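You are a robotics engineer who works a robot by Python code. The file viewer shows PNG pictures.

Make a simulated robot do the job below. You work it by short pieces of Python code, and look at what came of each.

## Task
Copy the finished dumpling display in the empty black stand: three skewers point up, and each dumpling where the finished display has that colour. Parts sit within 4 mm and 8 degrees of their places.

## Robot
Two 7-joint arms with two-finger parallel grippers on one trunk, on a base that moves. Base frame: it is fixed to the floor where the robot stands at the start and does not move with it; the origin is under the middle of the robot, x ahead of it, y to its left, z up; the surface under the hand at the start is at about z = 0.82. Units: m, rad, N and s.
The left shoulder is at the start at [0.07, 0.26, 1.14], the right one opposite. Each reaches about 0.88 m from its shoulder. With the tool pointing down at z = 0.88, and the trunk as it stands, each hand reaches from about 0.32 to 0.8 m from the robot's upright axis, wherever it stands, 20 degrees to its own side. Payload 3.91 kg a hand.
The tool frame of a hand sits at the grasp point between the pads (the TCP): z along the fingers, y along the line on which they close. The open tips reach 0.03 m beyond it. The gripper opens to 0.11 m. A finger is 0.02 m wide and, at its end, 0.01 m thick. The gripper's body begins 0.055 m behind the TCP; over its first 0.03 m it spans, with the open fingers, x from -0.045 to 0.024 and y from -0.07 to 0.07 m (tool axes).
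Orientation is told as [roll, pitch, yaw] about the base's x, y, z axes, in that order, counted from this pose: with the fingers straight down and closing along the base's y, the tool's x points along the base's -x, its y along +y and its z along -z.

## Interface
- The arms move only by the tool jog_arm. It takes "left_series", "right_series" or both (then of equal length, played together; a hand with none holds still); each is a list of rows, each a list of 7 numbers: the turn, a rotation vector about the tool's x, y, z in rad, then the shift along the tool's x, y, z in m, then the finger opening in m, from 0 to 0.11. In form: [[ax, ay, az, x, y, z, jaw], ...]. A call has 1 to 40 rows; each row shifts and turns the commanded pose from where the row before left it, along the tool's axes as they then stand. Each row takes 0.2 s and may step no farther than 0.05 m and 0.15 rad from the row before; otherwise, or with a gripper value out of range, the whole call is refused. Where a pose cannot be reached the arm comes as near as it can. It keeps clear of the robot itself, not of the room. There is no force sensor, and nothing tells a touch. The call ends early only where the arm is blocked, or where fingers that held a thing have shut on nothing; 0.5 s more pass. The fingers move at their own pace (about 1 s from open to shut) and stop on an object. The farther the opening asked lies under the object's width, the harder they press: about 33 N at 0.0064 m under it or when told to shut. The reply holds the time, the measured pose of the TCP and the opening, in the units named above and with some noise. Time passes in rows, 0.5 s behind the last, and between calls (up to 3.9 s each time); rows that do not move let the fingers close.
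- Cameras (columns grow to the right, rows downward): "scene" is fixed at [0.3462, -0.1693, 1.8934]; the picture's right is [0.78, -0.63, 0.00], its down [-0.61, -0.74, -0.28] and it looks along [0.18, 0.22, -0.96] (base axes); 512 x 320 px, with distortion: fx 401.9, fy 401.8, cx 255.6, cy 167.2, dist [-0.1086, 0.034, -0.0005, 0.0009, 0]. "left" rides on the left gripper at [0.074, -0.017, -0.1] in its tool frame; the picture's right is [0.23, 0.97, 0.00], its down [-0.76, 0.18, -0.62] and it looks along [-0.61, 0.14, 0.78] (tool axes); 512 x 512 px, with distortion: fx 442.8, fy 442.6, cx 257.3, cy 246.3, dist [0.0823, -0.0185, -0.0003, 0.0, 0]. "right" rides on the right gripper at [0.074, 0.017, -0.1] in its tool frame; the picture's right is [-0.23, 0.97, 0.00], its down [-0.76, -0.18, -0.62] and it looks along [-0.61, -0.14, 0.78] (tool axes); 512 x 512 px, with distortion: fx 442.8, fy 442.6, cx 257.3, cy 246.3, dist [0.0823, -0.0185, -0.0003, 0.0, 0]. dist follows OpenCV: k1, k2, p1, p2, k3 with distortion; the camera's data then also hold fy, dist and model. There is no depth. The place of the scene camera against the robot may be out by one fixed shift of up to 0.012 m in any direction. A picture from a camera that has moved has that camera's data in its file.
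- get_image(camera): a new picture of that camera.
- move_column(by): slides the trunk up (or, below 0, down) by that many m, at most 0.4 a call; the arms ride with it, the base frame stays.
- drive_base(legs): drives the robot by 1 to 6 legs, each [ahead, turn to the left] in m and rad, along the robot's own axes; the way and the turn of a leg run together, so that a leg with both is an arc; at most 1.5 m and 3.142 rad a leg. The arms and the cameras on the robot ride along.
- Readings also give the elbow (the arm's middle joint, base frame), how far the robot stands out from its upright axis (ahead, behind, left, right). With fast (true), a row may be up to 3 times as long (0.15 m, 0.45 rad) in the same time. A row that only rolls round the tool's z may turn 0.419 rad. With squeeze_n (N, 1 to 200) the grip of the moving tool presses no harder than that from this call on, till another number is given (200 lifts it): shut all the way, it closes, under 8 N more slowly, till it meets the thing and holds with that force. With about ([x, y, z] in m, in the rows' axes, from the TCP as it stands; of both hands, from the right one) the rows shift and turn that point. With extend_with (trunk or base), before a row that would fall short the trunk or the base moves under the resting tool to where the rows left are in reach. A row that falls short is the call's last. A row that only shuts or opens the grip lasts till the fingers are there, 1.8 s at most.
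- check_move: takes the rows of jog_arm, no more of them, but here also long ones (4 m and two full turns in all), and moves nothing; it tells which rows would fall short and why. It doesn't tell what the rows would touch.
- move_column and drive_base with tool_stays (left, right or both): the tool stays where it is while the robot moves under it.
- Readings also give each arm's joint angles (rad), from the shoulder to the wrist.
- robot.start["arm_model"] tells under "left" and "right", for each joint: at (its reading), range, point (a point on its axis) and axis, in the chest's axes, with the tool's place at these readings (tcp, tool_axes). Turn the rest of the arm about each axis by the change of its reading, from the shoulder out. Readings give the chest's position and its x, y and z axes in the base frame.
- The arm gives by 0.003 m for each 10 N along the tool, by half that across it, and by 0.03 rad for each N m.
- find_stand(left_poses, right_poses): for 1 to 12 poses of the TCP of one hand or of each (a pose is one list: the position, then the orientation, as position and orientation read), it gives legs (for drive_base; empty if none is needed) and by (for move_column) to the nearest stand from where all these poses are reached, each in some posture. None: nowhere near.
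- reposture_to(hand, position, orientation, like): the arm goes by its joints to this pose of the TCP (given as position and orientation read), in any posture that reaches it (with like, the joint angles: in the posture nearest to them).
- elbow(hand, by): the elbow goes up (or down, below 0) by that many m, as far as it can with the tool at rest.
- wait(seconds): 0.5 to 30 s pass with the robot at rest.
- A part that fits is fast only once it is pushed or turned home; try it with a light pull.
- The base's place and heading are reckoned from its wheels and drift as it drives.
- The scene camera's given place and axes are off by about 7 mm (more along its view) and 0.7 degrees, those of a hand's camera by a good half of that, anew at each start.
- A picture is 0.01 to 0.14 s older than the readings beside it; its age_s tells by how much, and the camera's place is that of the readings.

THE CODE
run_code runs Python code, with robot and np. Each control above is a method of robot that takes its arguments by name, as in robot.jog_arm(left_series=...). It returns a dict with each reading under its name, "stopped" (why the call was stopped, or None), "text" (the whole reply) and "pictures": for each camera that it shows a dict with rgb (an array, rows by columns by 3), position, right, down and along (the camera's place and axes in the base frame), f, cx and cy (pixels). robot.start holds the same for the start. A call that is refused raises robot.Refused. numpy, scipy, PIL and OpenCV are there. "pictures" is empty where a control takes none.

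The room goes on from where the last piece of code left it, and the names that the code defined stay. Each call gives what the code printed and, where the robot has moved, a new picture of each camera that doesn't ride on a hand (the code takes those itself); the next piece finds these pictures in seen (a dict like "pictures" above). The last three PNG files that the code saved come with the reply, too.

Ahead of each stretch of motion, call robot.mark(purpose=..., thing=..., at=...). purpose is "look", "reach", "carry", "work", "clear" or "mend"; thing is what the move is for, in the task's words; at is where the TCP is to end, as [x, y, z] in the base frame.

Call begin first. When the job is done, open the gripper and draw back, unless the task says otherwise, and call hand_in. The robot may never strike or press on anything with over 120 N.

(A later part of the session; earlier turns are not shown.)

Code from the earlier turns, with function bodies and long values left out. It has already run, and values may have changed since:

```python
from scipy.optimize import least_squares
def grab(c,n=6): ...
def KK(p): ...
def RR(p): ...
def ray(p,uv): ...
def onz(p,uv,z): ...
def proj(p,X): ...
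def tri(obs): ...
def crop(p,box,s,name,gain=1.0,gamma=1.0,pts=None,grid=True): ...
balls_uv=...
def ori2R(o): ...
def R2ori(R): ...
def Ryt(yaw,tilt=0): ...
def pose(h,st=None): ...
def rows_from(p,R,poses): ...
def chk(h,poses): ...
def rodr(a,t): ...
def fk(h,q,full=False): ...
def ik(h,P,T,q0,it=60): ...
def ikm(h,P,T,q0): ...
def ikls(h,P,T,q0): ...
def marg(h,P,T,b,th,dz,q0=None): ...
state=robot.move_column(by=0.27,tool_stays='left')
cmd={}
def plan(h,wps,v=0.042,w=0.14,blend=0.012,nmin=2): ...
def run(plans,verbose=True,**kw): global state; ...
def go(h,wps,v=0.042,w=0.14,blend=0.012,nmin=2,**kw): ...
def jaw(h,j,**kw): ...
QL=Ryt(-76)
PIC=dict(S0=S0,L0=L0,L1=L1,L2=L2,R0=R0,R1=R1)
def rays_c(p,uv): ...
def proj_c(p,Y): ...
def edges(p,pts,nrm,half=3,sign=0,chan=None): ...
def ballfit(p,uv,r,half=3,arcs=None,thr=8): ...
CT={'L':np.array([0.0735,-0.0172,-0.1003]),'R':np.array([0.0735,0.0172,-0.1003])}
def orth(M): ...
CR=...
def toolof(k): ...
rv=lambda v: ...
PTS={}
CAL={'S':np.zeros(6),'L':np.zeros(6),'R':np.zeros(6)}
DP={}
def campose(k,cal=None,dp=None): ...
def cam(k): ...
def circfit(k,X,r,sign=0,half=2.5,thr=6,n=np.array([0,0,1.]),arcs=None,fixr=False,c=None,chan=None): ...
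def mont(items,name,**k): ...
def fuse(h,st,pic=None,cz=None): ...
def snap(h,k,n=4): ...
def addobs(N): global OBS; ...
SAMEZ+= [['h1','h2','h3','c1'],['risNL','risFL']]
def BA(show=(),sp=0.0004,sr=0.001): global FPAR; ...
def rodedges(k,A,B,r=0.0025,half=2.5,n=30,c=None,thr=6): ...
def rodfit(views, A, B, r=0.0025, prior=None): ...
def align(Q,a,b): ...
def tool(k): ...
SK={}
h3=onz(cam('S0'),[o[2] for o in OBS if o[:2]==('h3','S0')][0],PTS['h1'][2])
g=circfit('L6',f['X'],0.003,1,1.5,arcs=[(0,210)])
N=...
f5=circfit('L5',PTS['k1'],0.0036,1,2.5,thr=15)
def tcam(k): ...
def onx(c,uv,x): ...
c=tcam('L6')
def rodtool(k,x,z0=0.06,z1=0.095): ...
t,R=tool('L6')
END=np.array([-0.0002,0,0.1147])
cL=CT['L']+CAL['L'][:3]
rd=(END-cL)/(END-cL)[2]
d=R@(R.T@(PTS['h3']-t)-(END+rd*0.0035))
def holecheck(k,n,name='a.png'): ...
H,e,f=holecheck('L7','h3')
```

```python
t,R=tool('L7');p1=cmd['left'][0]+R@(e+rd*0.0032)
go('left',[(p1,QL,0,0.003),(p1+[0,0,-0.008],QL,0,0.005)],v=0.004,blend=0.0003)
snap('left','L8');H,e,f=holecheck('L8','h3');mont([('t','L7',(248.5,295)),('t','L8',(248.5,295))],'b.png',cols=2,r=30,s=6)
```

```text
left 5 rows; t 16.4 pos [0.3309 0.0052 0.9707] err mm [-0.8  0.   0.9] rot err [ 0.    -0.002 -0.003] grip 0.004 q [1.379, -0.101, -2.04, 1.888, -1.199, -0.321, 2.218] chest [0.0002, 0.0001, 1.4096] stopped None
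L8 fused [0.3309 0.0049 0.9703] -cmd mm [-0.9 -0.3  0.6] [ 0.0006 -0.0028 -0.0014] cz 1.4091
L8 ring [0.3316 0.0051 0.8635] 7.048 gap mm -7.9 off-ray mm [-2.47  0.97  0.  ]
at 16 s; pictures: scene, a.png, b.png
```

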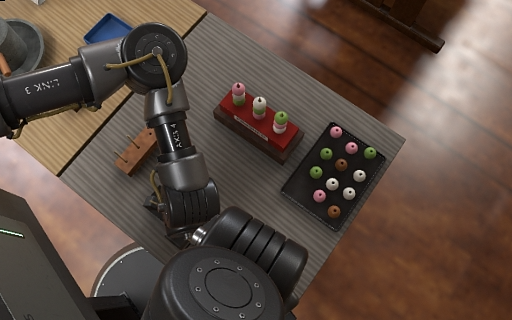

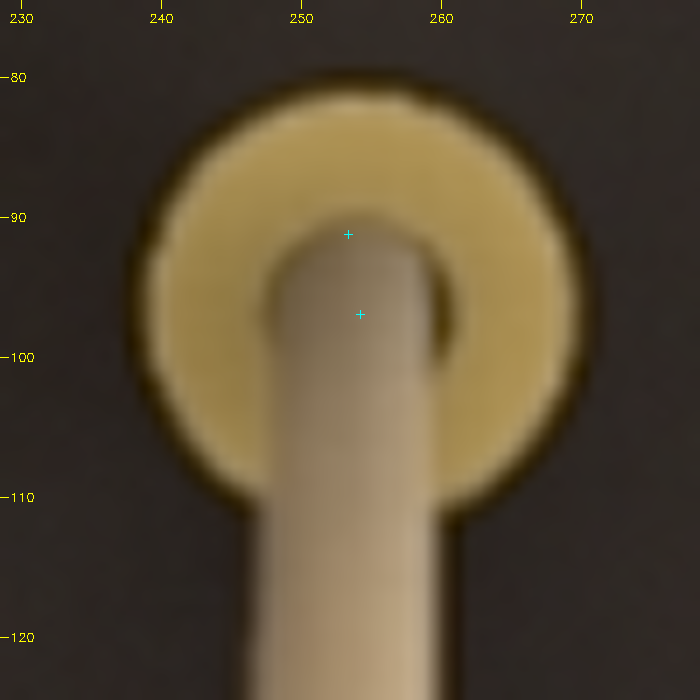

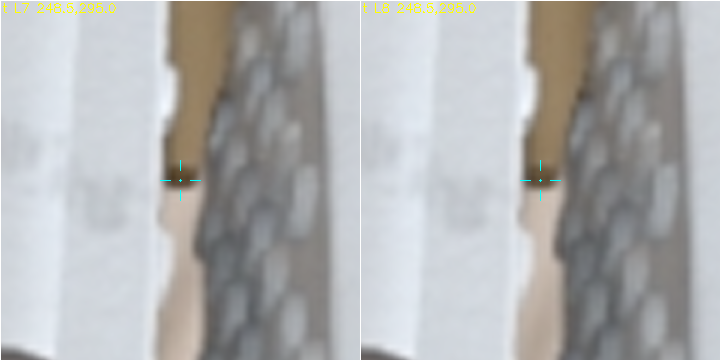

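```python
tl=tri([(cam('S0'),(238,82.8)),(cam('L0'),(146,145.3))]);print(tl,tl[0][2]-PTS['redNL'][2],PTS['dp'][2]-PTS['redNL'][2])
p=cmd['left'][0].copy();p[2]=0.9410;p[0]+=0.0002
go('left',[(p,QL,0)],v=0.008)
snap('left','L9');H,e,f=holecheck('L9','h3');print(H);mont([('t','L7',(248.5,295)),('t','L9',(248.5,295))],'b.png',cols=2,r=30,s=6)
```

```text
(array([0.6156, 0.2162, 1.0168]), [array([ 0., -0.]), array([-0. , -0.3])]) 0.10408022203424339 0.07316718769496755
left 6 rows; t 17.9 pos [0.3301 0.0046 0.9452] err mm [-1.8 -0.6  4.2] rot err [-0.001 -0.003 -0.002] grip 0.004 q [1.326, -0.099, -2.072, 1.826, -1.168, -0.356, 2.157] chest [-0.0001, -0.0011, 1.4095] stopped None
L9 fused [0.3301 0.0047 0.9459] -cmd mm [-1.8 -0.5  4.9] [-0.0001 -0.0036 -0.0021] cz 1.4097
L9 ring [0.3306 0.0049 0.8635] 7.051 gap mm -32.3 off-ray mm [-10.61   2.55   0.  ]
[0.0002 0.0002 0.0824]
at 18 s; pictures: scene, a.png, b.png
```

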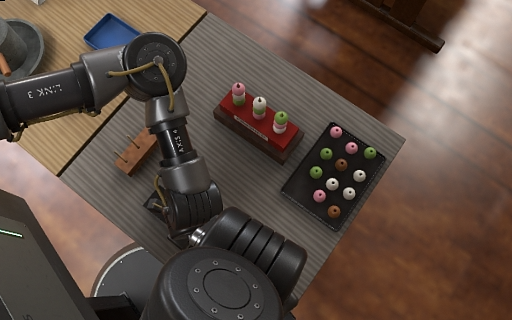

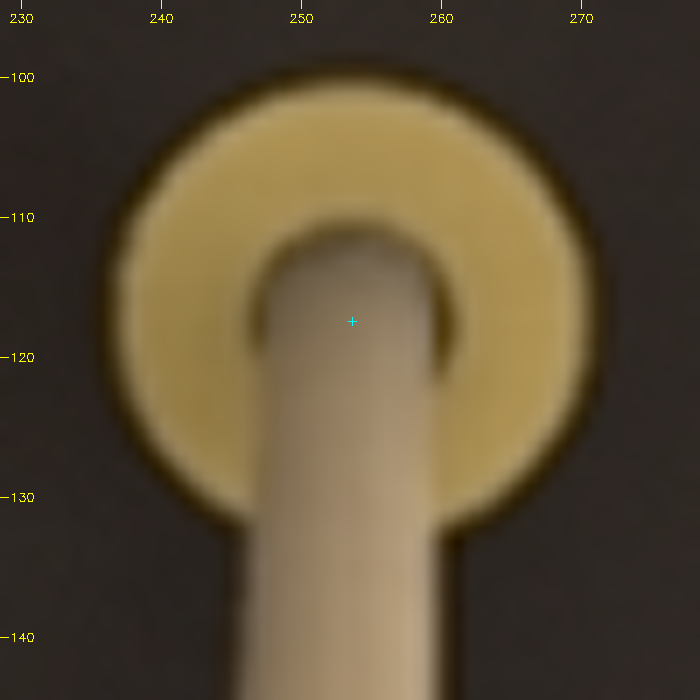

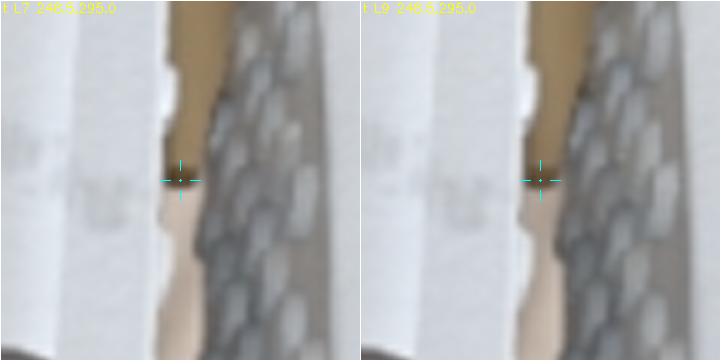

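```python
for k in ['L7','L8','L9']: addobs([('h3',k,tuple(circfit(k,PTS['h3'],0.0071,-1,3,arcs=[(-45,250)])['uv']),0.2)])
robot.mark(purpose='clear',thing='first skewer',at=[0.328,0.02,1.0])
def skgrasp(i):
    A,B=SK[i];u=(B-A)/np.linalg.norm(B-A);return B-u*0.0255+[0.0003,0.0005,0],align(QL,[0,0,1],u),u
G,Q2,up=skgrasp('2')
p=cmd['left'][0].copy()
run({'left':[(p+[0,0,0.003],QL,0.0),(p+[0,0,0.003],QL,0.024)]})
robot.mark(purpose='reach',thing='second skewer in the rack',at=list(G))
go('left',[(p+QL[:,0]*0.03+[0,0,0.065],QL,0.024),(G+up*0.07-QL[:,0]*0.03,Q2,0.024),(G,Q2,0.024,0.03)],blend=0.02)
snap('left','L10');crop(PIC['L10'],(0,0,512,512),2,'a.png',pts=proj(cam('L10'),[PTS[n] for n in ['k1','k2','k3','t2','r1','r4','h1']]))
```

```text
left 2 rows; t 18.5 pos [0.3305 0.0041 0.9444] err mm [-1.4 -1.1  0.4] rot err [ 0.006  0.004 -0.001] grip 0.0244 q [1.325, -0.103, -2.07, 1.817, -1.169, -0.346, 2.155] chest [0.0003, -0.0007, 1.4091] stopped None
left 12 rows; t 21.4 pos [0.3288 0.2965 0.9424] err mm [-1.  -0.3  1.7] rot err [0.001 0.    0.001] grip 0.0244 q [1.33, 0.728, -2.171, 2.169, -1.042, -0.595, 1.599] chest [0.0001, -0.0004, 1.4092] stopped None
L10 fused [0.3287 0.2963 0.9425] -cmd mm [-1.  -0.5  1.8] [ 0.0003 -0.0013 -0.0003] cz 1.4094
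at 21 s; pictures: scene, a.png
```

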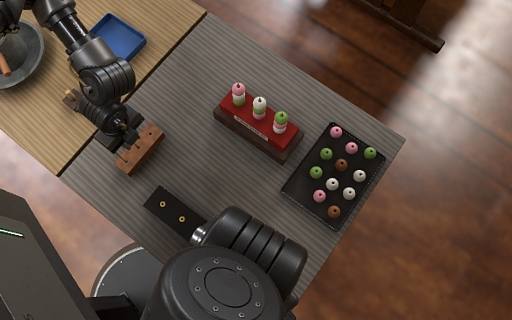

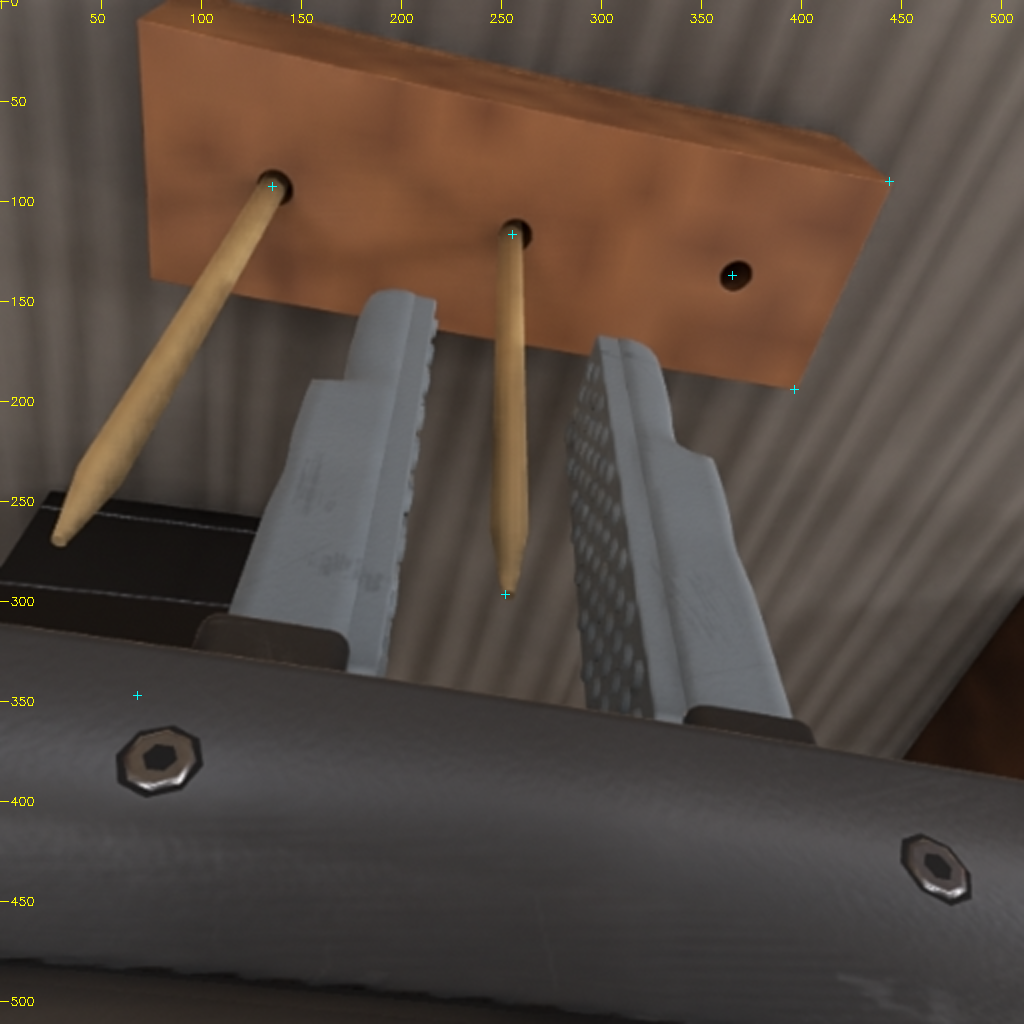

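```python
N=[(n,'L10',tuple(circfit('L10',PTS[n],0.0036,1,2.5,thr=15)['uv']),0.3) for n in ['k1','k2','k3']]
N+=[('t2','L10',(254,295.7))];mont(N+[('t3','L10',(29.3,270))],'c.png',cols=5);addobs(N)
jaw('left',0.0);snap('left','L11')
assert 0.001<state['left_grip_width']<0.007
h=PTS['h2']+[0,-0.0003,0]
robot.mark(purpose='carry',thing='second skewer to the middle hole of the black stand',at=[h[0],h[1],0.945])
p=cmd['left'][0];hov=h-QL@(END+rd*0.006)+[0.0005,0.0012,-0.0006]
go('left',[(p+up*0.045,Q2,0,0.025),(p+up*0.065,Q2,0),(hov+[0,0.025,0.02],QL,0),(hov,QL,0,0.018)])
snap('left','L12');H,e,f=holecheck('L12','h2');mont([('t','L11',(248.5,295)),('t','L12',(248.5,295))],'b.png',cols=2,r=30,s=6)
```

```text
left 1 rows; t 23.0 pos [0.3289 0.2961 0.9413] err mm [-0.9 -0.7  0.6] rot err [ 0.    -0.004 -0.   ] grip 0.0038 q [1.33, 0.728, -2.171, 2.169, -1.042, -0.597, 1.597] chest [0.0002, -0.0003, 1.4093] stopped None
L11 fused [0.3293 0.2959 0.9417] -cmd mm [-0.5 -0.9  1. ] [ 0.0003 -0.0035 -0.0008] cz 1.4088
left 11 rows; t 25.7 pos [0.3111 0.0689 0.9849] err mm [-2.  -1.4  1.3] rot err [0.007 0.003 0.001] grip 0.0042 q [1.395, 0.038, -2.056, 2.115, -1.234, -0.396, 2.297] chest [0.0009, 0.0003, 1.4102] stopped None
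L12 fused [0.3112 0.0688 0.9848] -cmd mm [-1.9 -1.5  1.2] [0.0058 0.0023 0.0007] cz 1.4098
L12 ring [0.3134 0.0669 0.8635] 7.075 gap mm 6.6 off-ray mm [-0.65  1.27  0.  ]
at 26 s; pictures: scene, c.png, a.png, b.png
```

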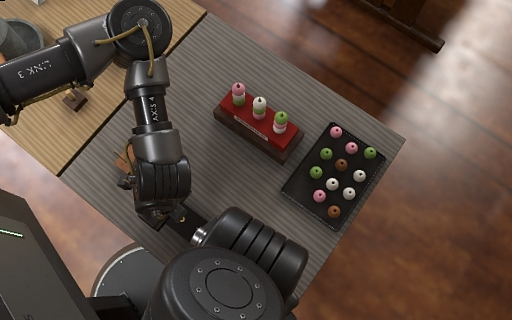

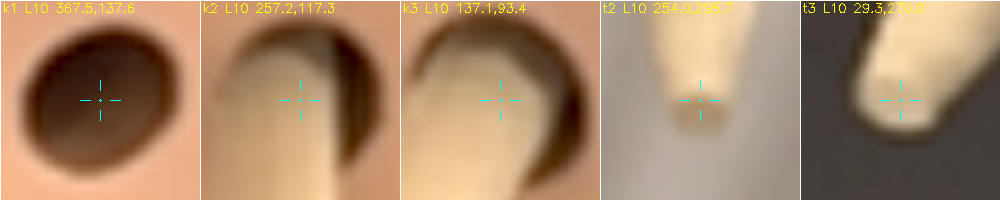

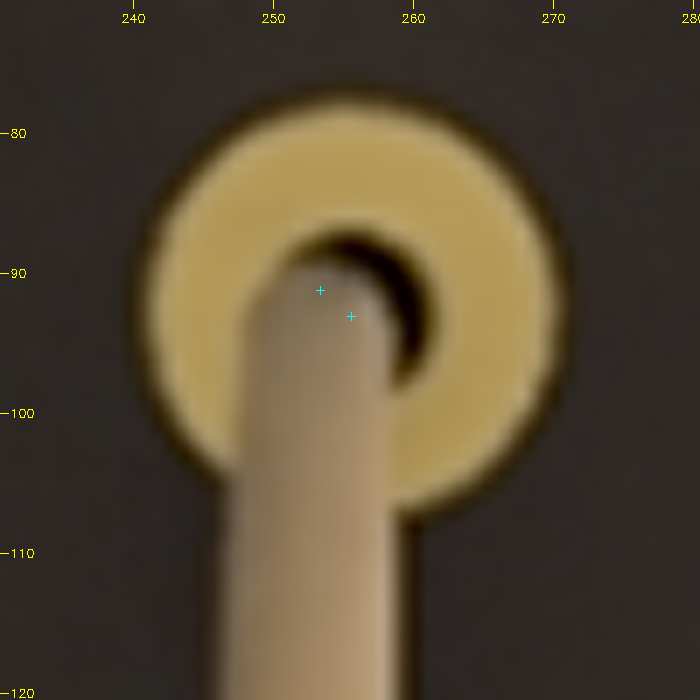

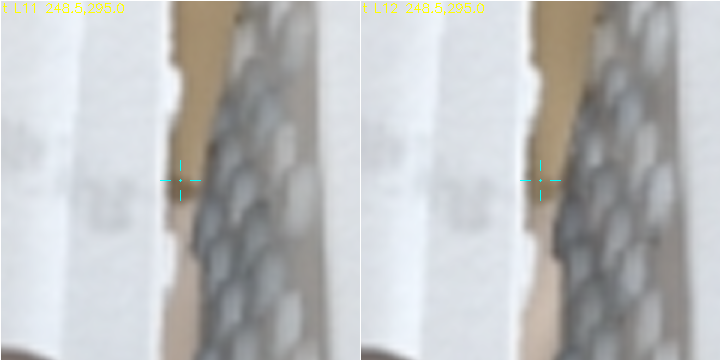

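```python
addobs([('t2','L10',(254,297.3)),('h2','L12',tuple(f['uv']),0.2)])
def setend(k,rim,z):
    global END,rd
    END=onz(tcam(k),rim,z)-[0.00243,-0.0005,0];rd=(END-cL)/(END-cL)[2];print('END',END,rodtool(k,END[0]))
t,R=tool('L11');print('rack hole in tool',R.T@(circfit('L11',PTS['k2'],0.0036,1,2.5,thr=15)['X']-t))
setend('L12',(253.0,88.9),0.1136)
H,e,f=holecheck('L12','h2');t,R=tool('L12')
go('left',[(cmd['left'][0]+R@(H-(END+rd*0.0025)),QL,0)],v=0.008)
snap('left','L13');H,e,f=holecheck('L13','h2')
```

```text
rack hole in tool [0.0002 0.001  0.0837]
END [-0.0012 -0.      0.1136] [0.0455 0.0753 2.6237]
L12 ring [0.3134 0.0669 0.8635] 7.075 gap mm 7.7 off-ray mm [0.82 1.21 0.  ]
left 3 rows; t 26.5 pos [0.3137 0.0675 0.979 ] err mm [-1.2 -2.3  0.6] rot err [0.007 0.003 0.   ] grip 0.0042 q [1.386, 0.042, -2.059, 2.094, -1.229, -0.4, 2.274] chest [-0.0005, -0.0016, 1.4097] stopped None
L13 fused [0.3139 0.0682 0.9795] -cmd mm [-1.  -1.6  1.1] [0.0065 0.002  0.0011] cz 1.4094
L13 ring [0.3136 0.0668 0.8635] 7.056 gap mm 2.4 off-ray mm [-0.05 -0.77  0.  ]
at 27 s; pictures: scene, a.png
```

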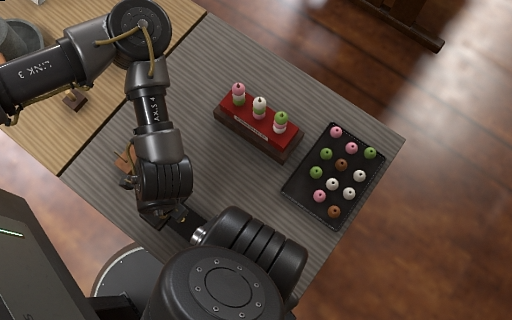

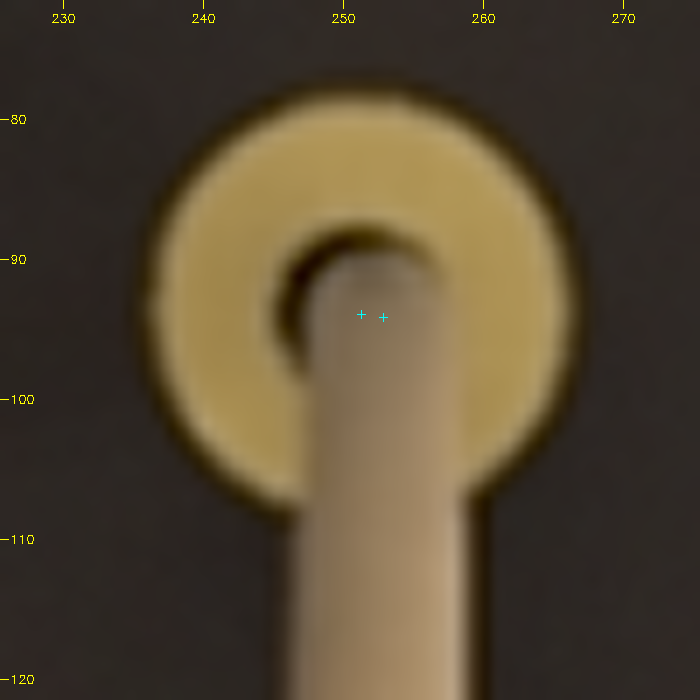

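```python
t,R=tool('L13');p0=cmd['left'][0];p1=p0+R@(e+rd*0.0025)
run({'left':[(p0+R@(e+rd*0.0008),QL,0),(p0+R@(e+rd*0.0016),QL,0),(p1,QL,0),(p1+[0,0,-0.002],QL,0),(p1+[0,0,-0.005],QL,0),(p1+[0,0,-0.007],QL,0)]})
snap('left','L14');H,e,f=holecheck('L14','h2');print(H);mont([('t','L13',(248.5,295)),('t','L14',(248.5,295))],'b.png',cols=2,r=30,s=6)
```

```text
left 6 rows; t 28.2 pos [0.3126 0.067  0.9706] err mm [-1.9 -1.8  1.7] rot err [0.007 0.003 0.   ] grip 0.0042 q [1.363, 0.04, -2.068, 2.068, -1.218, -0.415, 2.251] chest [-0.0007, -0.0019, 1.4097] stopped None
L14 fused [0.313  0.0669 0.9703] -cmd mm [-1.5 -1.8  1.5] [0.0054 0.0026 0.0006] cz 1.4099
L14 ring [0.313  0.0666 0.8635] 7.073 gap mm -6.7 off-ray mm [-2.06  0.49  0.  ]
[-0.001  -0.      0.1069]
at 28 s; pictures: scene, a.png, b.png
```

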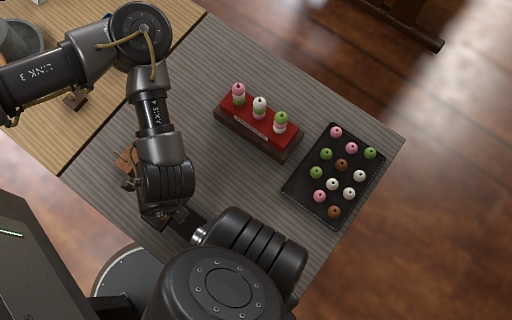

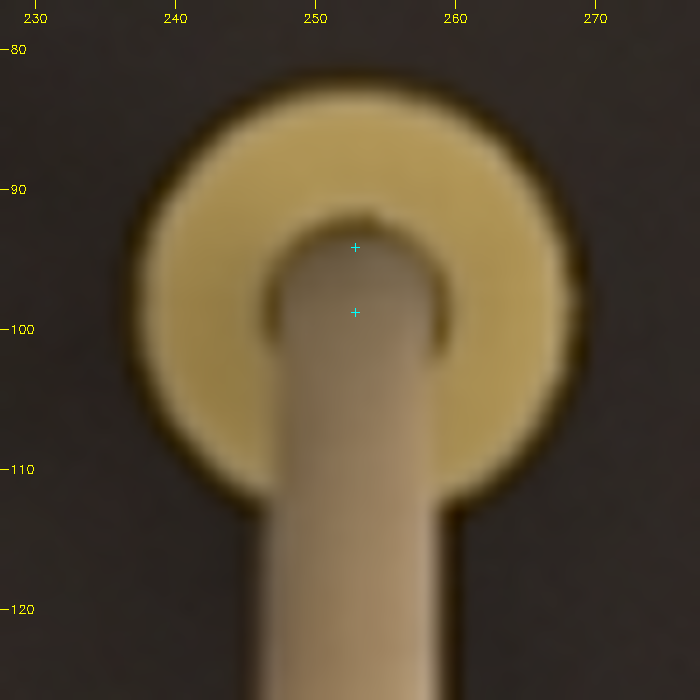

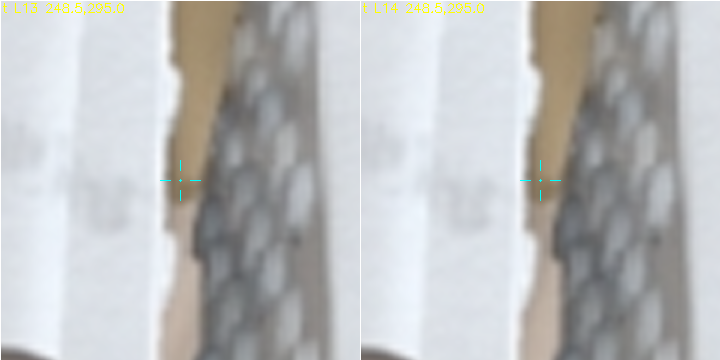

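```python
p=cmd['left'][0]+[0,0,-0.028]
go('left',[(p,QL,0)],v=0.008)
snap('left','L15');H,e,f=holecheck('L15','h2','b.png');print(H)
assert H[2]-END[2]<-0.031
addobs([('h2','L15',tuple(f['uv']),0.2)])
PTS['t3']=onz(cam('L10'),(29.1,270.3),PTS['t2'][2])-(onz(cam('L10'),(254,297.3),PTS['t2'][2])-PTS['t2'])
SK['3']=(PTS['k3']+[-0.0005,-0.0009,0],PTS['t3']);print(SK['3'])
G,Q3,up=skgrasp('3')
robot.mark(purpose='clear',thing='second skewer',at=[0.307,0.097,1.0])
run({'left':[(p+[0,0,0.002],QL,0.0),(p+[0,0,0.002],QL,0.024)]})
robot.mark(purpose='reach',thing='third skewer in the rack',at=list(G))
pl=plan('left',[(p+QL[:,0]*0.03+[0,0,0.06],QL,0.024),(G+up*0.062-QL[:,0]*0.03,Q3,0.024),(G,Q3,0.024,0.03)],blend=0.02)
def ck(h,pl): return robot.check_move(**{h+'_series':rows_from(cmd[h][0],cmd[h][1],pl)})['text']
tx=ck('left',pl);print(tx);assert 'every row' in tx
run({'left':pl})
snap('left','L16');crop(PIC['L16'],(0,0,512,512),2,'a.png',pts=proj(cam('L16'),[PTS[n] for n in ['k1','k2','k3','t3']]))
```

```text
left 6 rows; t 29.7 pos [0.3132 0.068  0.9446] err mm [-1.3 -0.8  3.7] rot err [0.007 0.001 0.   ] grip 0.0042 q [1.307, 0.047, -2.093, 2.002, -1.19, -0.454, 2.182] chest [-0.0006, -0.0018, 1.4087] stopped None
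L15 fused [0.3132 0.0677 0.9442] -cmd mm [-1.3 -1.1  3.4] [0.0064 0.0012 0.0008] cz 1.4095
L15 ring [0.3136 0.0672 0.8635] 7.02 gap mm -32.8 off-ray mm [-11.32   2.61   0.  ]
[-0.0011  0.0002  0.0808]
(array([0.2837, 0.2862, 0.8582]), array([0.2809, 0.2818, 0.9664]))
left 2 rows; t 30.4 pos [0.3141 0.0678 0.9429] err mm [-0.4 -1.   0. ] rot err [0.007 0.001 0.   ] grip 0.0241 q [1.306, 0.045, -2.094, 2.002, -1.19, -0.456, 2.183] chest [0.0005, 0.0, 1.41] stopped None
every row is in reach
left 10 rows; t 33.0 pos [0.2807 0.2837 0.9424] err mm [-1.2  0.3  1.5] rot err [-0.001  0.002 -0.002] grip 0.0241 q [1.267, 0.688, -2.196, 2.288, -1.093, -0.723, 1.758] chest [0.0002, -0.0003, 1.4098] stopped None
L16 fused [0.2805 0.2836 0.9425] -cmd mm [-1.4  0.2  1.7] [-0.0021  0.0019 -0.0013] cz 1.4105
at 33 s; pictures: scene, b.png, a.png
```

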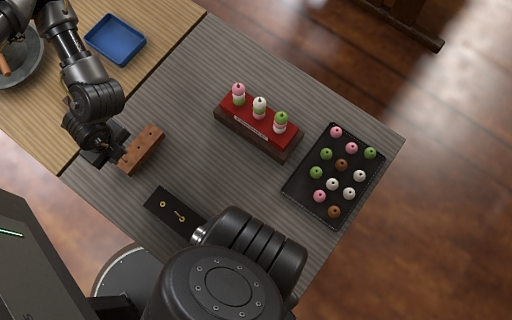

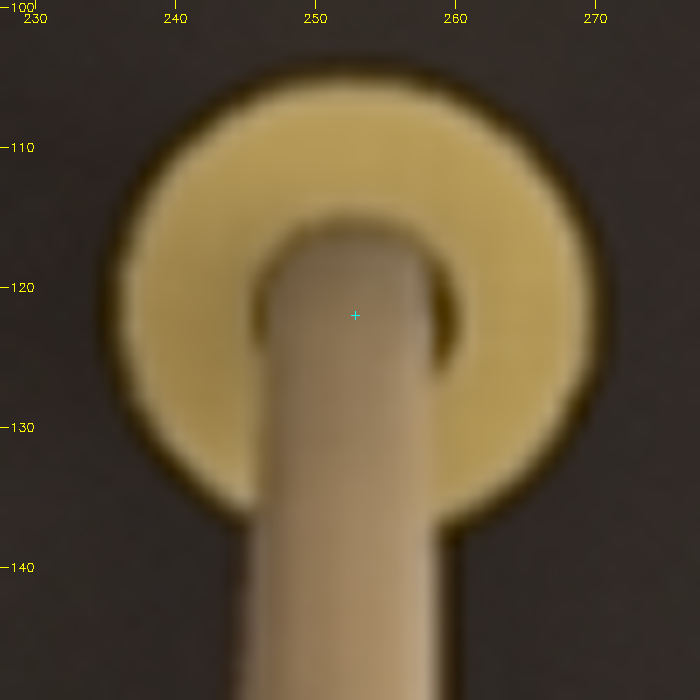

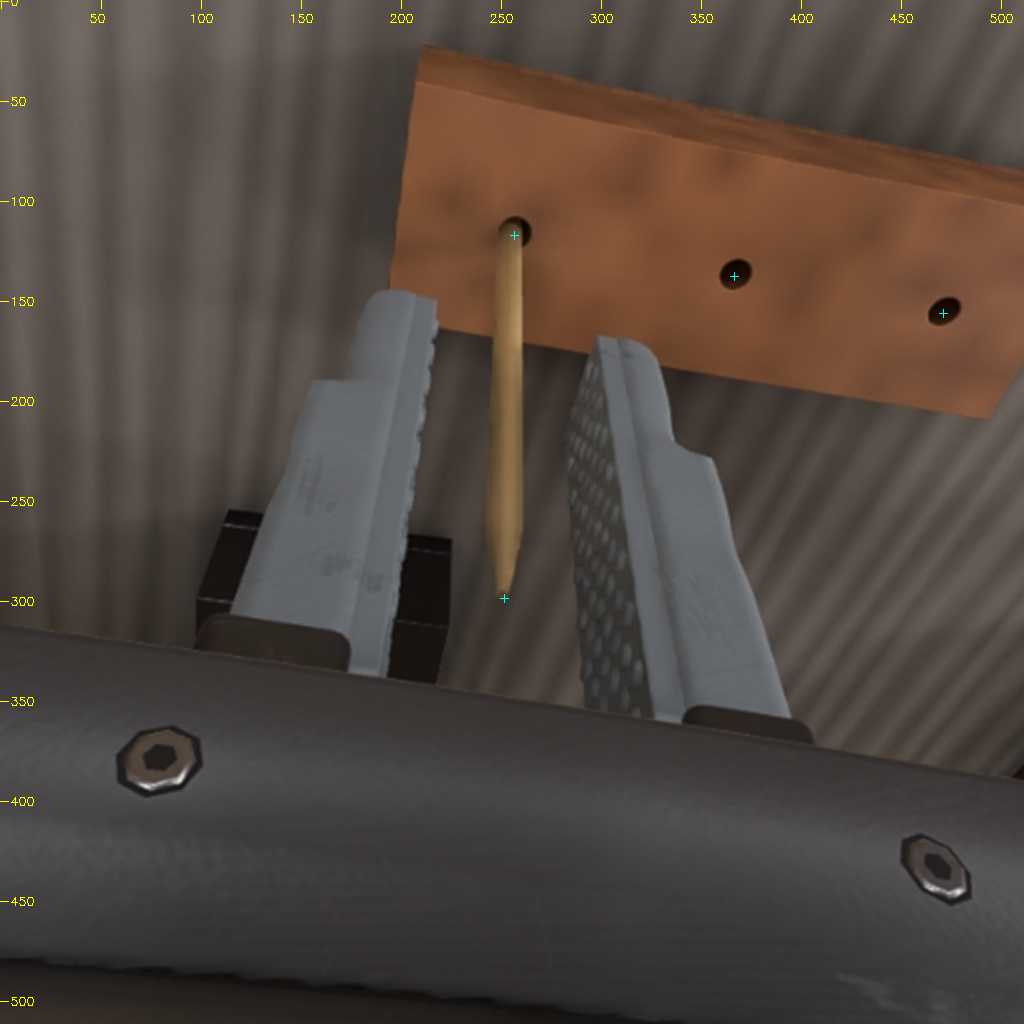

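```python
jaw('left',0.0);snap('left','L17')
assert 0.001<state['left_grip_width']<0.007
h=PTS['h1']+[-0.0002,-0.0003,0]
robot.mark(purpose='carry',thing='third skewer to the left hole of the black stand',at=[h[0],h[1],0.945])
p=cmd['left'][0];hov=h-QL@(END+rd*0.004)+[0.0008,0.001,-0.0008]
pl=plan('left',[(p+up*0.042,Q3,0,0.025),(p+up*0.058,Q3,0),(hov+[0,0.02,0.018],QL,0),(hov,QL,0,0.012)]);tx=ck('left',pl);print(tx);assert 'every row' in tx
run({'left':pl})
snap('left','L18');H,e,f=holecheck('L18','h1');mont([('t','L17',(248.5,295)),('t','L18',(248.5,295))],'b.png',cols=2,r=30,s=6)
```

```text
left 1 rows; t 34.3 pos [0.2807 0.2829 0.9425] err mm [-1.2 -0.5  1.6] rot err [-0.001 -0.001 -0.   ] grip 0.0041 q [1.269, 0.684, -2.196, 2.29, -1.098, -0.724, 1.766] chest [0.0002, -0.0003, 1.4098] stopped None
L17 fused [0.2807 0.2828 0.9427] -cmd mm [-1.1 -0.6  1.8] [-0.0004 -0.0002 -0.0003] cz 1.4101
every row is in reach
left 10 rows; t 36.6 pos [0.2936 0.131  0.9819] err mm [-2.5 -2.1  1.6] rot err [ 0.005  0.003 -0.003] grip 0.0041 q [1.377, 0.187, -2.11, 2.264, -1.234, -0.504, 2.286] chest [0.0001, -0.0007, 1.4094] stopped None
L18 fused [0.2941 0.131  0.9818] -cmd mm [-1.9 -2.1  1.5] [ 0.0041  0.0029 -0.0012] cz 1.4099
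L18 ring [0.2962 0.129  0.8635] 7.061 gap mm 4.7 off-ray mm [-0.13  1.46  0.  ]
at 37 s; pictures: scene, a.png, b.png
```

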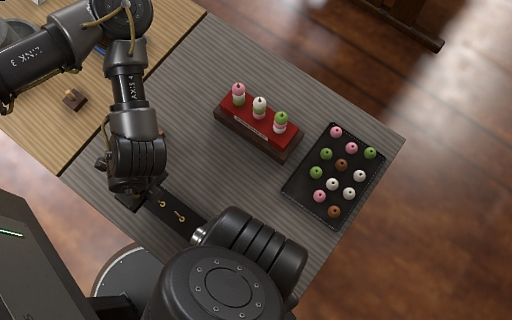

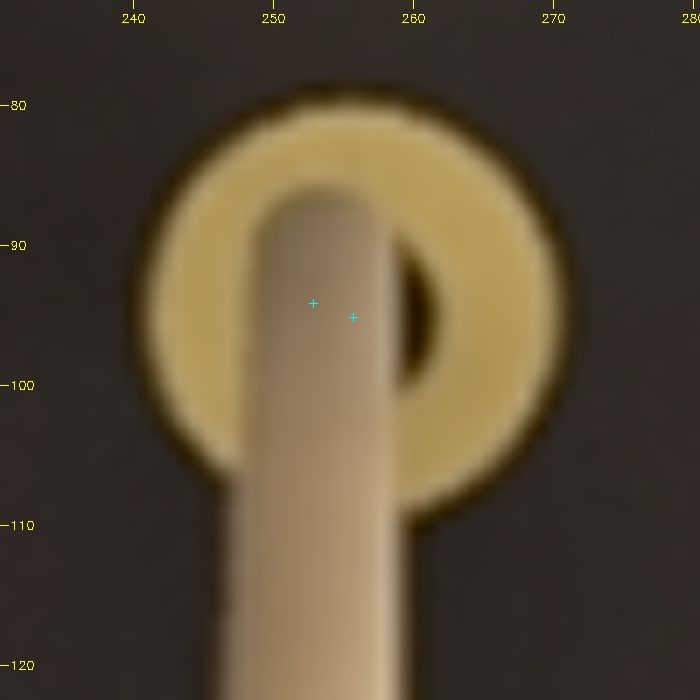

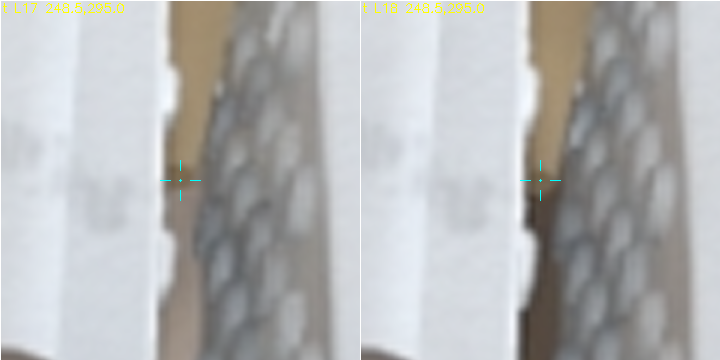

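```python
addobs([('h1','L18',tuple(f['uv']),0.2)])
setend('L18',(253.4,85.7),0.1144)
H,e,f=holecheck('L18','h1');t,R=tool('L18')
go('left',[(cmd['left'][0]+R@(H-(END+rd*0.002)-[0,0.0006,0]),QL,0)],v=0.008)
snap('left','L19');H,e,f=holecheck('L19','h1')
```

```text
END [-0.     -0.0001  0.1144] [-0.1006 -0.0712  2.5733]
L18 ring [0.2962 0.129  0.8635] 7.061 gap mm 3.9 off-ray mm [-1.65  1.61  0.  ]
left 2 rows; t 37.2 pos [0.2965 0.1306 0.9802] err mm [-1.2 -0.6  1.8] rot err [ 0.005  0.003 -0.002] grip 0.0041 q [1.375, 0.187, -2.108, 2.253, -1.232, -0.501, 2.276] chest [0.0001, -0.0005, 1.4094] stopped None
L19 fused [0.2962 0.1308 0.9804] -cmd mm [-1.6 -0.3  2. ] [ 0.0046  0.003  -0.0005] cz 1.4099
L19 ring [0.2964 0.1301 0.8635] 7.045 gap mm 2.5 off-ray mm [-0.54  0.25  0.  ]
at 37 s; pictures: scene, a.png
```

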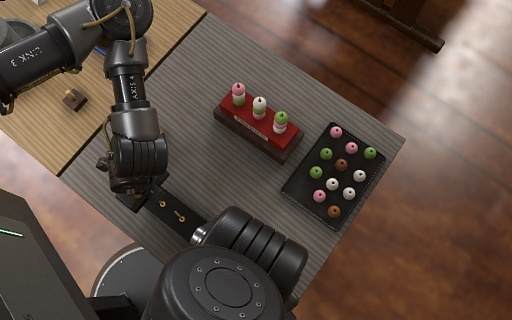

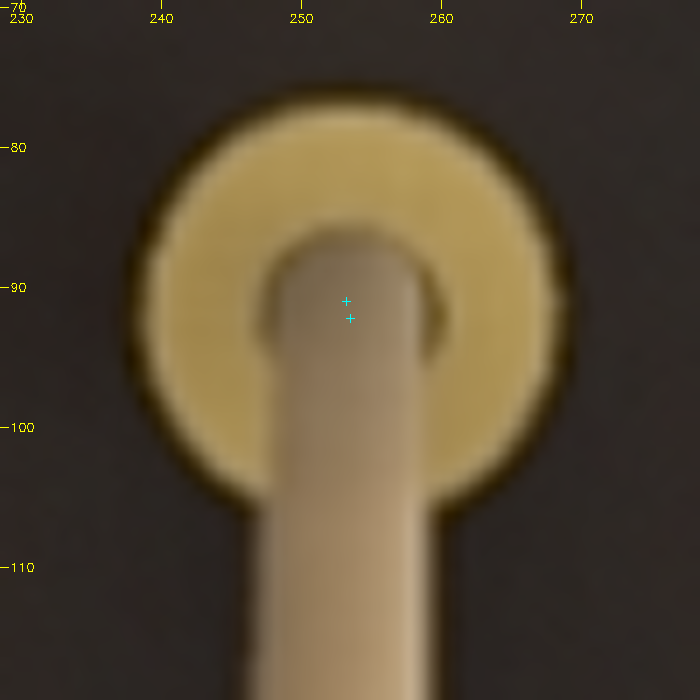

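```python
t,R=tool('L19');p0=cmd['left'][0];e=e*[0.9,0.5,1];p1=p0+R@(e+rd*0.0025)
run({'left':[(p0+R@(e+rd*0.0008),QL,0),(p0+R@(e+rd*0.0016),QL,0),(p1,QL,0),(p1+[0,0,-0.002],QL,0),(p1+[0,0,-0.005],QL,0),(p1+[0,0,-0.007],QL,0)]})
snap('left','L20');H,e,f=holecheck('L20','h1');print(H)
dd=np.abs(PIC['L20']['rgb'][285:305,246:251]-PIC['L19']['rgb'][285:305,246:251]).mean();print('tip change',dd)
if H[2]-END[2]<-0.0055 and np.abs(H[:2]-END[:2]).max()<0.0007 and dd<8:
    go('left',[(cmd['left'][0]+[0,0,-0.028],QL,0)],v=0.008)
    snap('left','L21');H,e,f=holecheck('L21','h1');print(H)
mont([('t',k,(248.5,295)) for k in ['L19','L20','L21'] if k in PIC],'b.png',cols=3,r=30,s=6)
```

```text
left 6 rows; t 38.7 pos [0.2975 0.1299 0.97  ] err mm [-0.8 -0.   1.1] rot err [ 0.005  0.003 -0.002] grip 0.0041 q [1.351, 0.188, -2.114, 2.218, -1.222, -0.515, 2.241] chest [0.0001, -0.0004, 1.4094] stopped None
L20 fused [0.2975 0.1292 0.9697] -cmd mm [-0.8 -0.7  0.9] [ 0.0057  0.0021 -0.0012] cz 1.4099
L20 ring [0.2968 0.1303 0.8635] 7.049 gap mm -8.2 off-ray mm [-2.17  0.37  0.  ]
[ 0.0006 -0.0003  0.1062]
tip change 2.2266666666666666
left 6 rows; t 40.2 pos [0.2977 0.1289 0.9469] err mm [-0.6 -1.   6. ] rot err [ 0.006  0.001 -0.003] grip 0.0042 q [1.293, 0.201, -2.126, 2.149, -1.192, -0.553, 2.159] chest [-0.0013, -0.0006, 1.4098] stopped None
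L21 fused [0.2976 0.1286 0.9459] -cmd mm [-0.7 -1.3  5. ] [ 0.0046  0.0013 -0.0026] cz 1.4102
L21 ring [0.297  0.1302 0.8635] 7.045 gap mm -32.0 off-ray mm [-9.66  2.21  0.  ]
[ 0.0012 -0.0002  0.0824]
at 40 s; pictures: scene, a.png, b.png
```

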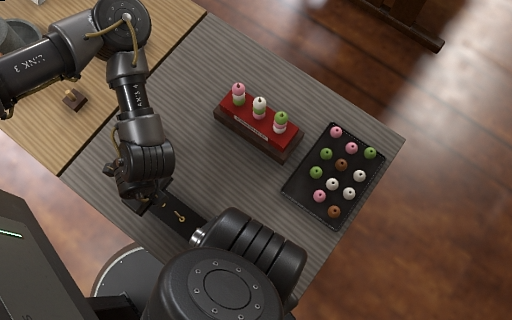

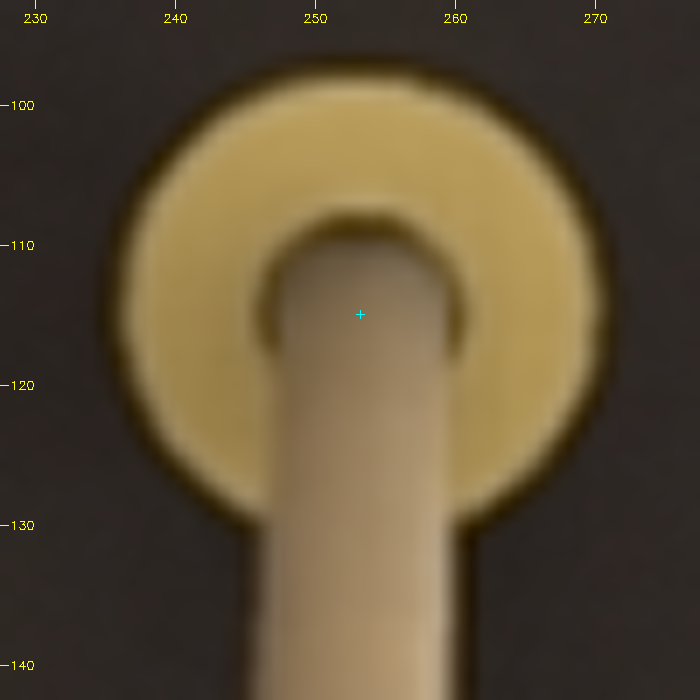

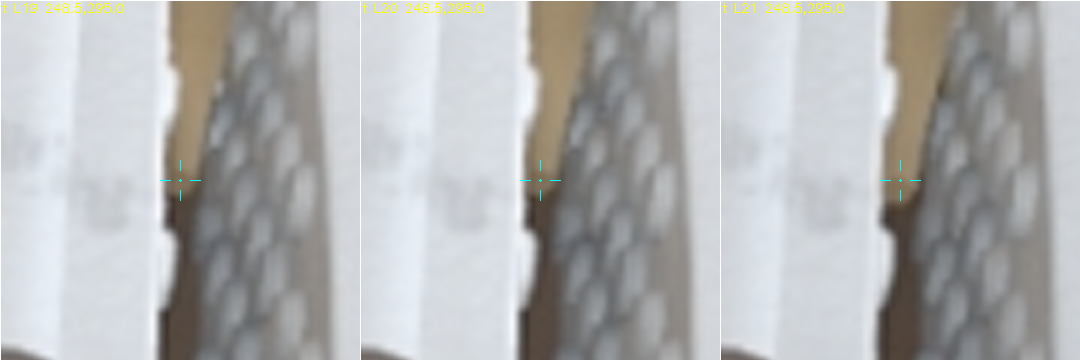

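```python
addobs([('h1','L21',tuple(f['uv']),0.2)])
def ballpose(B,yaw,tilt,zb=0.018):
    Q=Ryt(yaw,tilt);return np.array(B)-Q[:,2]*zb,Q
def m2(B,yaw,tilt,b,th,dz):
    P,Q=ballpose(B,yaw,tilt);return marg('right',P,Q,b,th,dz,[1.9,0.2,-1.8,1.8,-1.0,0.2,np.radians(225-yaw)])
for b,th in [(0,0),(0,8),(-0.04,0),(-0.04,10)]:
 for tilt in [31,42]:
  for dz in [-0.2,-0.1,0,0.1]:
    s=' '.join('%5.2f(%d)'%m2(PTS[n]+[0,0,z],200,tilt,b,th,dz)[:2] for n,z in [('g1',0),('p1',0),('p2',0)])
    for yaw in ([212,356] if tilt==31 else [234,334]):
        s+=' |%d '%yaw+' '.join('%5.2f(%d)'%m2(PTS[n]+[0,0,z],yaw,tilt,b,th,dz)[:2] for n,z in [('h1',0.13),('h1',0.015),('h2',0.13),('h2',0.015)])
    print(b,th,tilt,'%5.2f'%dz,s)
```

```text
0 0 31 -0.20  0.08(3)  0.10(2)  0.28(2) |212  0.27(1)  0.14(2)  0.30(1)  0.17(4) |356  0.22(2)  0.19(2)  0.35(2)  0.33(2)
0 0 31 -0.10  0.30(3)  0.15(2)  0.35(2) |212  0.16(2) -0.10(2)  0.19(4)  0.09(2) |356  0.19(2)  0.14(2)  0.34(2)  0.29(2)
0 0 31  0.00  0.21(3)  0.12(2)  0.33(2) |212 -0.03(2) -0.34(2)  0.10(4) -0.07(5) |356  0.15(2)  0.10(2)  0.30(2)  0.25(2)
0 0 31  0.10 -0.14(3) -0.13(3)  0.17(3) |212 -0.32(2) -0.31(2) -0.05(5) -0.11(2) |356  0.11(2)  0.05(2)  0.25(2)  0.19(2)
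0 0 42 -0.20  0.51(2)  0.34(2)  0.50(2) |234  0.34(4)  0.15(4)  0.20(4)  0.00(4) |334  0.40(2)  0.38(2)  0.55(2)  0.53(2)
0 0 42 -0.10  0.55(2)  0.39(2)  0.54(2) |234  0.17(4)  0.05(2)  0.02(4) -0.09(4) |334  0.38(2)  0.34(2)  0.54(2)  0.50(2)
0 0 42  0.00  0.54(2)  0.39(2)  0.54(2) |234  0.08(2) -0.05(2) -0.09(4)  0.01(4) |334  0.35(2)  0.31(2)  0.51(2)  0.46(2)
0 0 42  0.10  0.39(2)  0.29(2)  0.47(2) |234 -0.05(2)  0.04(2)  0.00(4)  0.19(2) |334  0.32(2)  0.27(2)  0.47(2)  0.42(2)
0 8 31 -0.20  0.46(5)  0.42(2)  0.46(5) |212  0.25(1)  0.20(2)  0.27(1)  0.08(4) |356  0.36(2)  0.34(2)  0.49(1)  0.50(2)
0 8 31 -0.10  0.53(5)  0.48(2)  0.52(5) |212  0.22(2)  0.00(2)  0.10(4)  0.00(4) |356  0.35(2)  0.30(2)  0.50(2)  0.46(2)
0 8 31  0.00  0.61(5)  0.49(2)  0.59(5) |212  0.03(2) -0.25(2)  0.00(4) -0.08(2) |356  0.31(2)  0.26(2)  0.47(2)  0.41(2)
0 8 31  0.10  0.49(4)  0.41(2)  0.59(2) |212 -0.22(2) -0.29(2) -0.05(2) -0.16(2) |356  0.27(2)  0.22(2)  0.42(2)  0.33(7)
0 8 42 -0.20  0.57(5)  0.54(5)  0.55(5) |234  0.26(4)  0.06(4)  0.11(4) -0.20(4) |334  0.55(2)  0.54(2)  0.69(4)  0.54(4)
0 8 42 -0.10  0.65(5)  0.59(5)  0.62(5) |234  0.08(4)  0.00(4) -0.15(1) -0.37(4) |334  0.54(2)  0.51(2)  0.55(4)  0.50(4)
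0 8 42  0.00  0.75(5)  0.64(2)  0.71(5) |234  0.00(4) -0.13(2) -0.36(4) -0.24(4) |334  0.51(2)  0.47(2)  0.50(4)  0.55(4)
0 8 42  0.10  0.75(2)  0.59(2)  0.74(2) |234 -0.11(2) -0.07(2) -0.27(4) -0.09(5) |334  0.48(2)  0.44(2)  0.54(4)  0.54(7)
-0.04 0 31 -0.20 -0.28(3) -0.25(3) -0.12(3) |212  0.29(2)  0.17(2)  0.33(1)  0.25(4) |356  0.19(2)  0.15(2)  0.31(2)  0.29(2)
-0.04 0 31 -0.10 -0.22(3) -0.19(3) -0.05(3) |212  0.19(2)  0.03(2)  0.27(4)  0.17(2) |356  0.16(2)  0.12(2)  0.29(2)  0.26(2)
-0.04 0 31  0.00 -0.28(3) -0.25(3) -0.11(3) |212  0.05(2) -0.09(2)  0.18(4)  0.05(2) |356  0.12(2)  0.08(2)  0.26(2)  0.21(2)
-0.04 0 31  0.10 -0.48(3) -0.45(3) -0.31(3) |212 -0.08(2) -0.08(5)  0.06(2)  0.04(2) |356  0.08(2)  0.02(2)  0.22(2)  0.15(2)
-0.04 0 42 -0.20  0.21(3)  0.15(2)  0.35(2) |234  0.40(4)  0.22(4)  0.28(4)  0.09(4) |334  0.37(2)  0.36(2)  0.51(2)  0.51(2)
-0.04 0 42 -0.10  0.33(2)  0.20(2)  0.40(2) |234  0.24(4)  0.16(2)  0.11(4)  0.04(4) |334  0.36(2)  0.33(2)  0.51(2)  0.48(2)
-0.04 0 42  0.00 -0.02(3)  0.13(2)  0.36(2) |234  0.18(4)  0.10(2)  0.04(4)  0.10(4) |334  0.34(2)  0.30(2)  0.48(2)  0.44(2)
-0.04 0 42  0.10 -0.25(3) -0.18(7) -0.07(3) |234  0.10(2)  0.24(2)  0.09(4)  0.28(4) |334  0.30(2)  0.24(2)  0.45(2)  0.38(2)
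-0.04 10 31 -0.20  0.16(3)  0.24(3)  0.45(3) |212  0.28(1)  0.26(2)  0.29(1)  0.13(4) |356  0.36(2)  0.36(2)  0.46(1)  0.50(2)
-0.04 10 31 -0.10  0.42(3)  0.39(2)  0.52(5) |212  0.28(2)  0.09(2)  0.15(4)  0.05(4) |356  0.36(2)  0.33(2)  0.50(2)  0.48(2)
-0.04 10 31  0.00  0.38(4)  0.37(2)  0.57(2) |212  0.12(2)  0.00(2)  0.05(4)  0.06(2) |356  0.34(2)  0.29(2)  0.48(2)  0.39(7)
-0.04 10 31  0.10 -0.07(3) -0.05(3)  0.36(4) |212  0.00(2) -0.03(2)  0.07(4)  0.02(2) |356  0.30(2)  0.24(2)  0.41(7)  0.28(7)
-0.04 10 42 -0.20  0.57(5)  0.54(5)  0.56(5) |234  0.30(4)  0.11(4)  0.16(4) -0.06(4) |334  0.57(2)  0.57(2)  0.71(1)  0.63(4)
-0.04 10 42 -0.10  0.66(5)  0.60(2)  0.63(5) |234  0.12(4)  0.05(4) -0.02(4) -0.21(4) |334  0.57(2)  0.54(2)  0.65(4)  0.60(4)
-0.04 10 42  0.00  0.75(2)  0.60(2)  0.73(5) |234  0.05(4)  0.05(2) -0.20(4) -0.03(4) |334  0.55(2)  0.51(2)  0.60(4)  0.65(4)
-0.04 10 42  0.10  0.50(4)  0.52(2)  0.68(2) |234  0.06(2)  0.14(2) -0.07(4)  0.16(4) |334  0.52(2)  0.47(2)  0.64(4)  0.49(7)
at 40 s; pictures: none, as the robot has not moved
```

```python
BA(list(balls_uv)+['h1','h2','h3','tabFR'])
def boxdist(P,lo,hi): return np.linalg.norm(np.maximum(0,np.maximum(np.array(lo)-P,P-np.array(hi))),axis=-1)
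def handdist(Pw,t,Q,jw):
    P=(np.atleast_2d(Pw)-t)@Q;P[:,1]=np.abs(P[:,1])
    return np.min([boxdist(P,[-0.01,jw/2,0.005],[0.01,jw/2+0.011,0.0275]),boxdist(P,[-0.0115,jw/2,-0.055],[0.0115,jw/2+0.015,0.007]),boxdist(P,[-0.045,0,-0.085],[0.024,0.07,-0.055]),boxdist(P,[-0.05,0,-0.2],[0.05,0.07,-0.085])],0)
BT=np.array([-0.0015,0,0.019])
def bpose(B,yaw,tilt,bt=None):
    Q=Ryt(yaw,tilt);return np.array(B)-Q@(BT if bt is None else bt),Q
left_in=list(balls_uv)
def clear(n,yaw,tilt,rest,jw=0.043):
    t,Q=bpose(PTS[n],yaw,tilt);return (handdist(np.array([PTS[m] for m in rest if m!=n]),t,Q,jw)-0.0166).min()
rest=list(balls_uv)
print('    ',' '.join('%4d'%y for y in range(160,301,10)))
for n in ['g3','p3','w2','w3','g2','p1','p2','w1','g1']:
    print(n,' ',' '.join('%4.0f'%(clear(n,y,33,rest)*1e3) for y in range(160,301,10)))
    print('  m ',' '.join('%4.1f'%(m2(PTS[n],y,35,0,0,-0.05)[0]) for y in range(160,301,10)));rest.remove(n)
for dz in [0.27,0.1,-0.05]: print(marg('left',(0.40,0.33,1.07),Ryt(-107,-30),0,0,dz,[1.9,0.6,-2,2,-1,0,1.2]))
```

```text
cost 39.2 161 fing [0.0097 0.027  0.0009]
S [ 0.004  -0.0043 -0.0127 -0.0034 -0.0115  0.0153] sd [0.0046 0.0048 0.0031 0.0047 0.0045 0.0018]
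L [-0.0007  0.0018  0.0009  0.0004  0.0026 -0.0048] sd [0.0005 0.0003 0.0018 0.0018 0.002  0.0012]
R [-0.0011 -0.0077 -0.002   0.0015  0.0026 -0.0014] sd [0.0004 0.0003 0.0018 0.0018 0.002  0.0017]
b1 [ 0.7382 -0.0736  0.844 ] [0.0015 0.001  0.0023]
b2 [ 0.6373 -0.1578  0.844 ] [0.0013 0.0008 0.0023]
g1 [ 0.8242 -0.0976  0.844 ] [0.0018 0.0011 0.0023]
g2 [ 0.7268 -0.0244  0.844 ] [0.0014 0.001  0.0023]
g3 [ 0.6703 -0.047   0.844 ] [0.0013 0.0009 0.0023]
h1 [0.2965 0.1297 0.8635] [0.0003 0.0004 0.0019]
h2 [0.3137 0.0671 0.8635] [0.0003 0.0005 0.0019]
h3 [0.3309 0.0044 0.8635] [0.0003 0.0004 0.002 ]
p1 [0.7906 0.0067 0.844 ] [0.0016 0.0011 0.0023]
p2 [ 0.7935 -0.0551  0.844 ] [0.0017 0.001  0.0023]
p3 [ 0.6349 -0.1019  0.844 ] [0.0012 0.0008 0.0023]
tabFR [ 0.9432 -0.1313  0.8254] [0.0022 0.0013 0.0021]
w1 [ 0.7565 -0.1274  0.844 ] [0.0016 0.001  0.0023]
w2 [ 0.6831 -0.0989  0.844 ] [0.0014 0.0009 0.0023]
w3 [ 0.7016 -0.1461  0.844 ] [0.0014 0.0009 0.0023]
      160  170  180  190  200  210  220  230  240  250  260  270  280  290  300
g3      3    1    3    4    2   -1   -2    1    6   11   10    9   11   11    8
  m   0.3  0.4  0.4  0.5  0.6  0.6  0.7  0.7  0.7  0.7  0.7  0.6  0.5  0.3  0.1
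p3      4    6    7    4    1    1    4    3   -2   -4   -2   -1   -2   -6   -6
  m   0.3  0.4  0.4  0.5  0.6  0.6  0.7  0.7  0.7  0.7  0.7  0.7  0.6  0.5  0.3
w2      3   -0   -1    1    2   -1   -4   -3    0    5   10    9   10   11    9
  m   0.3  0.4  0.4  0.5  0.6  0.6  0.7  0.7  0.7  0.7  0.7  0.6  0.4  0.2  0.0
w3     15   20   24   23   24   25   21   16   12    9    6    6    8    8    5
  m   0.3  0.4  0.5  0.5  0.6  0.6  0.7  0.7  0.7  0.7  0.6  0.5  0.3  0.1 -0.1
g2     -0   -2    0    1   -1   -4   -4   -1    4    9   12   16   18   19   15
  m   0.2  0.3  0.4  0.4  0.5  0.6  0.6  0.6  0.6  0.5  0.5  0.3 -0.0 -0.2 -0.4
p1     10   11   12    9    7    6    8   12   17   21   23   22   22   23   19
  m   0.1  0.1  0.0  0.2  0.3  0.3  0.3  0.3  0.2 -0.1 -0.2 -0.4 -0.6 -0.8 -0.9
p2     12    7    3    0    1    3    2   -1   -3   -0    3    3    6    9    8
  m  -0.0  0.3  0.3  0.4  0.4  0.5  0.5  0.4  0.3 -0.0 -0.2 -0.4 -0.5 -0.7 -0.9
w1      5    2    2    4    7    7    5    6    9   14   19   22   23   23   21
  m   0.3  0.4  0.5  0.6  0.6  0.7  0.7  0.7  0.7  0.6  0.3  0.1 -0.2 -0.3 -0.5
g1     24   24   23   22   22   24   30   33   34   37   38   38   37   38   41
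  m  -0.1  0.1  0.3  0.4  0.4  0.4  0.4  0.2 -0.1 -0.2 -0.4 -0.6 -0.8 -0.9 -1.1
(np.float64(0.5168022360252671), np.int64(5), array([ 1.5462,  1.1215, -1.94  ,  1.9589, -0.9493,  0.3013,  0.5342]))
(np.float64(0.36197467613464185), np.int64(5), array([ 2.1405,  1.1454, -2.0922,  2.1031, -1.1041,  0.6074,  0.7556]))
(np.float64(0.2498955356475896), np.int64(5), array([ 2.5726,  1.0194, -2.2007,  1.9883, -1.2162,  0.9632,  0.7898]))
at 40 s; pictures: none, as the robot has not moved
```

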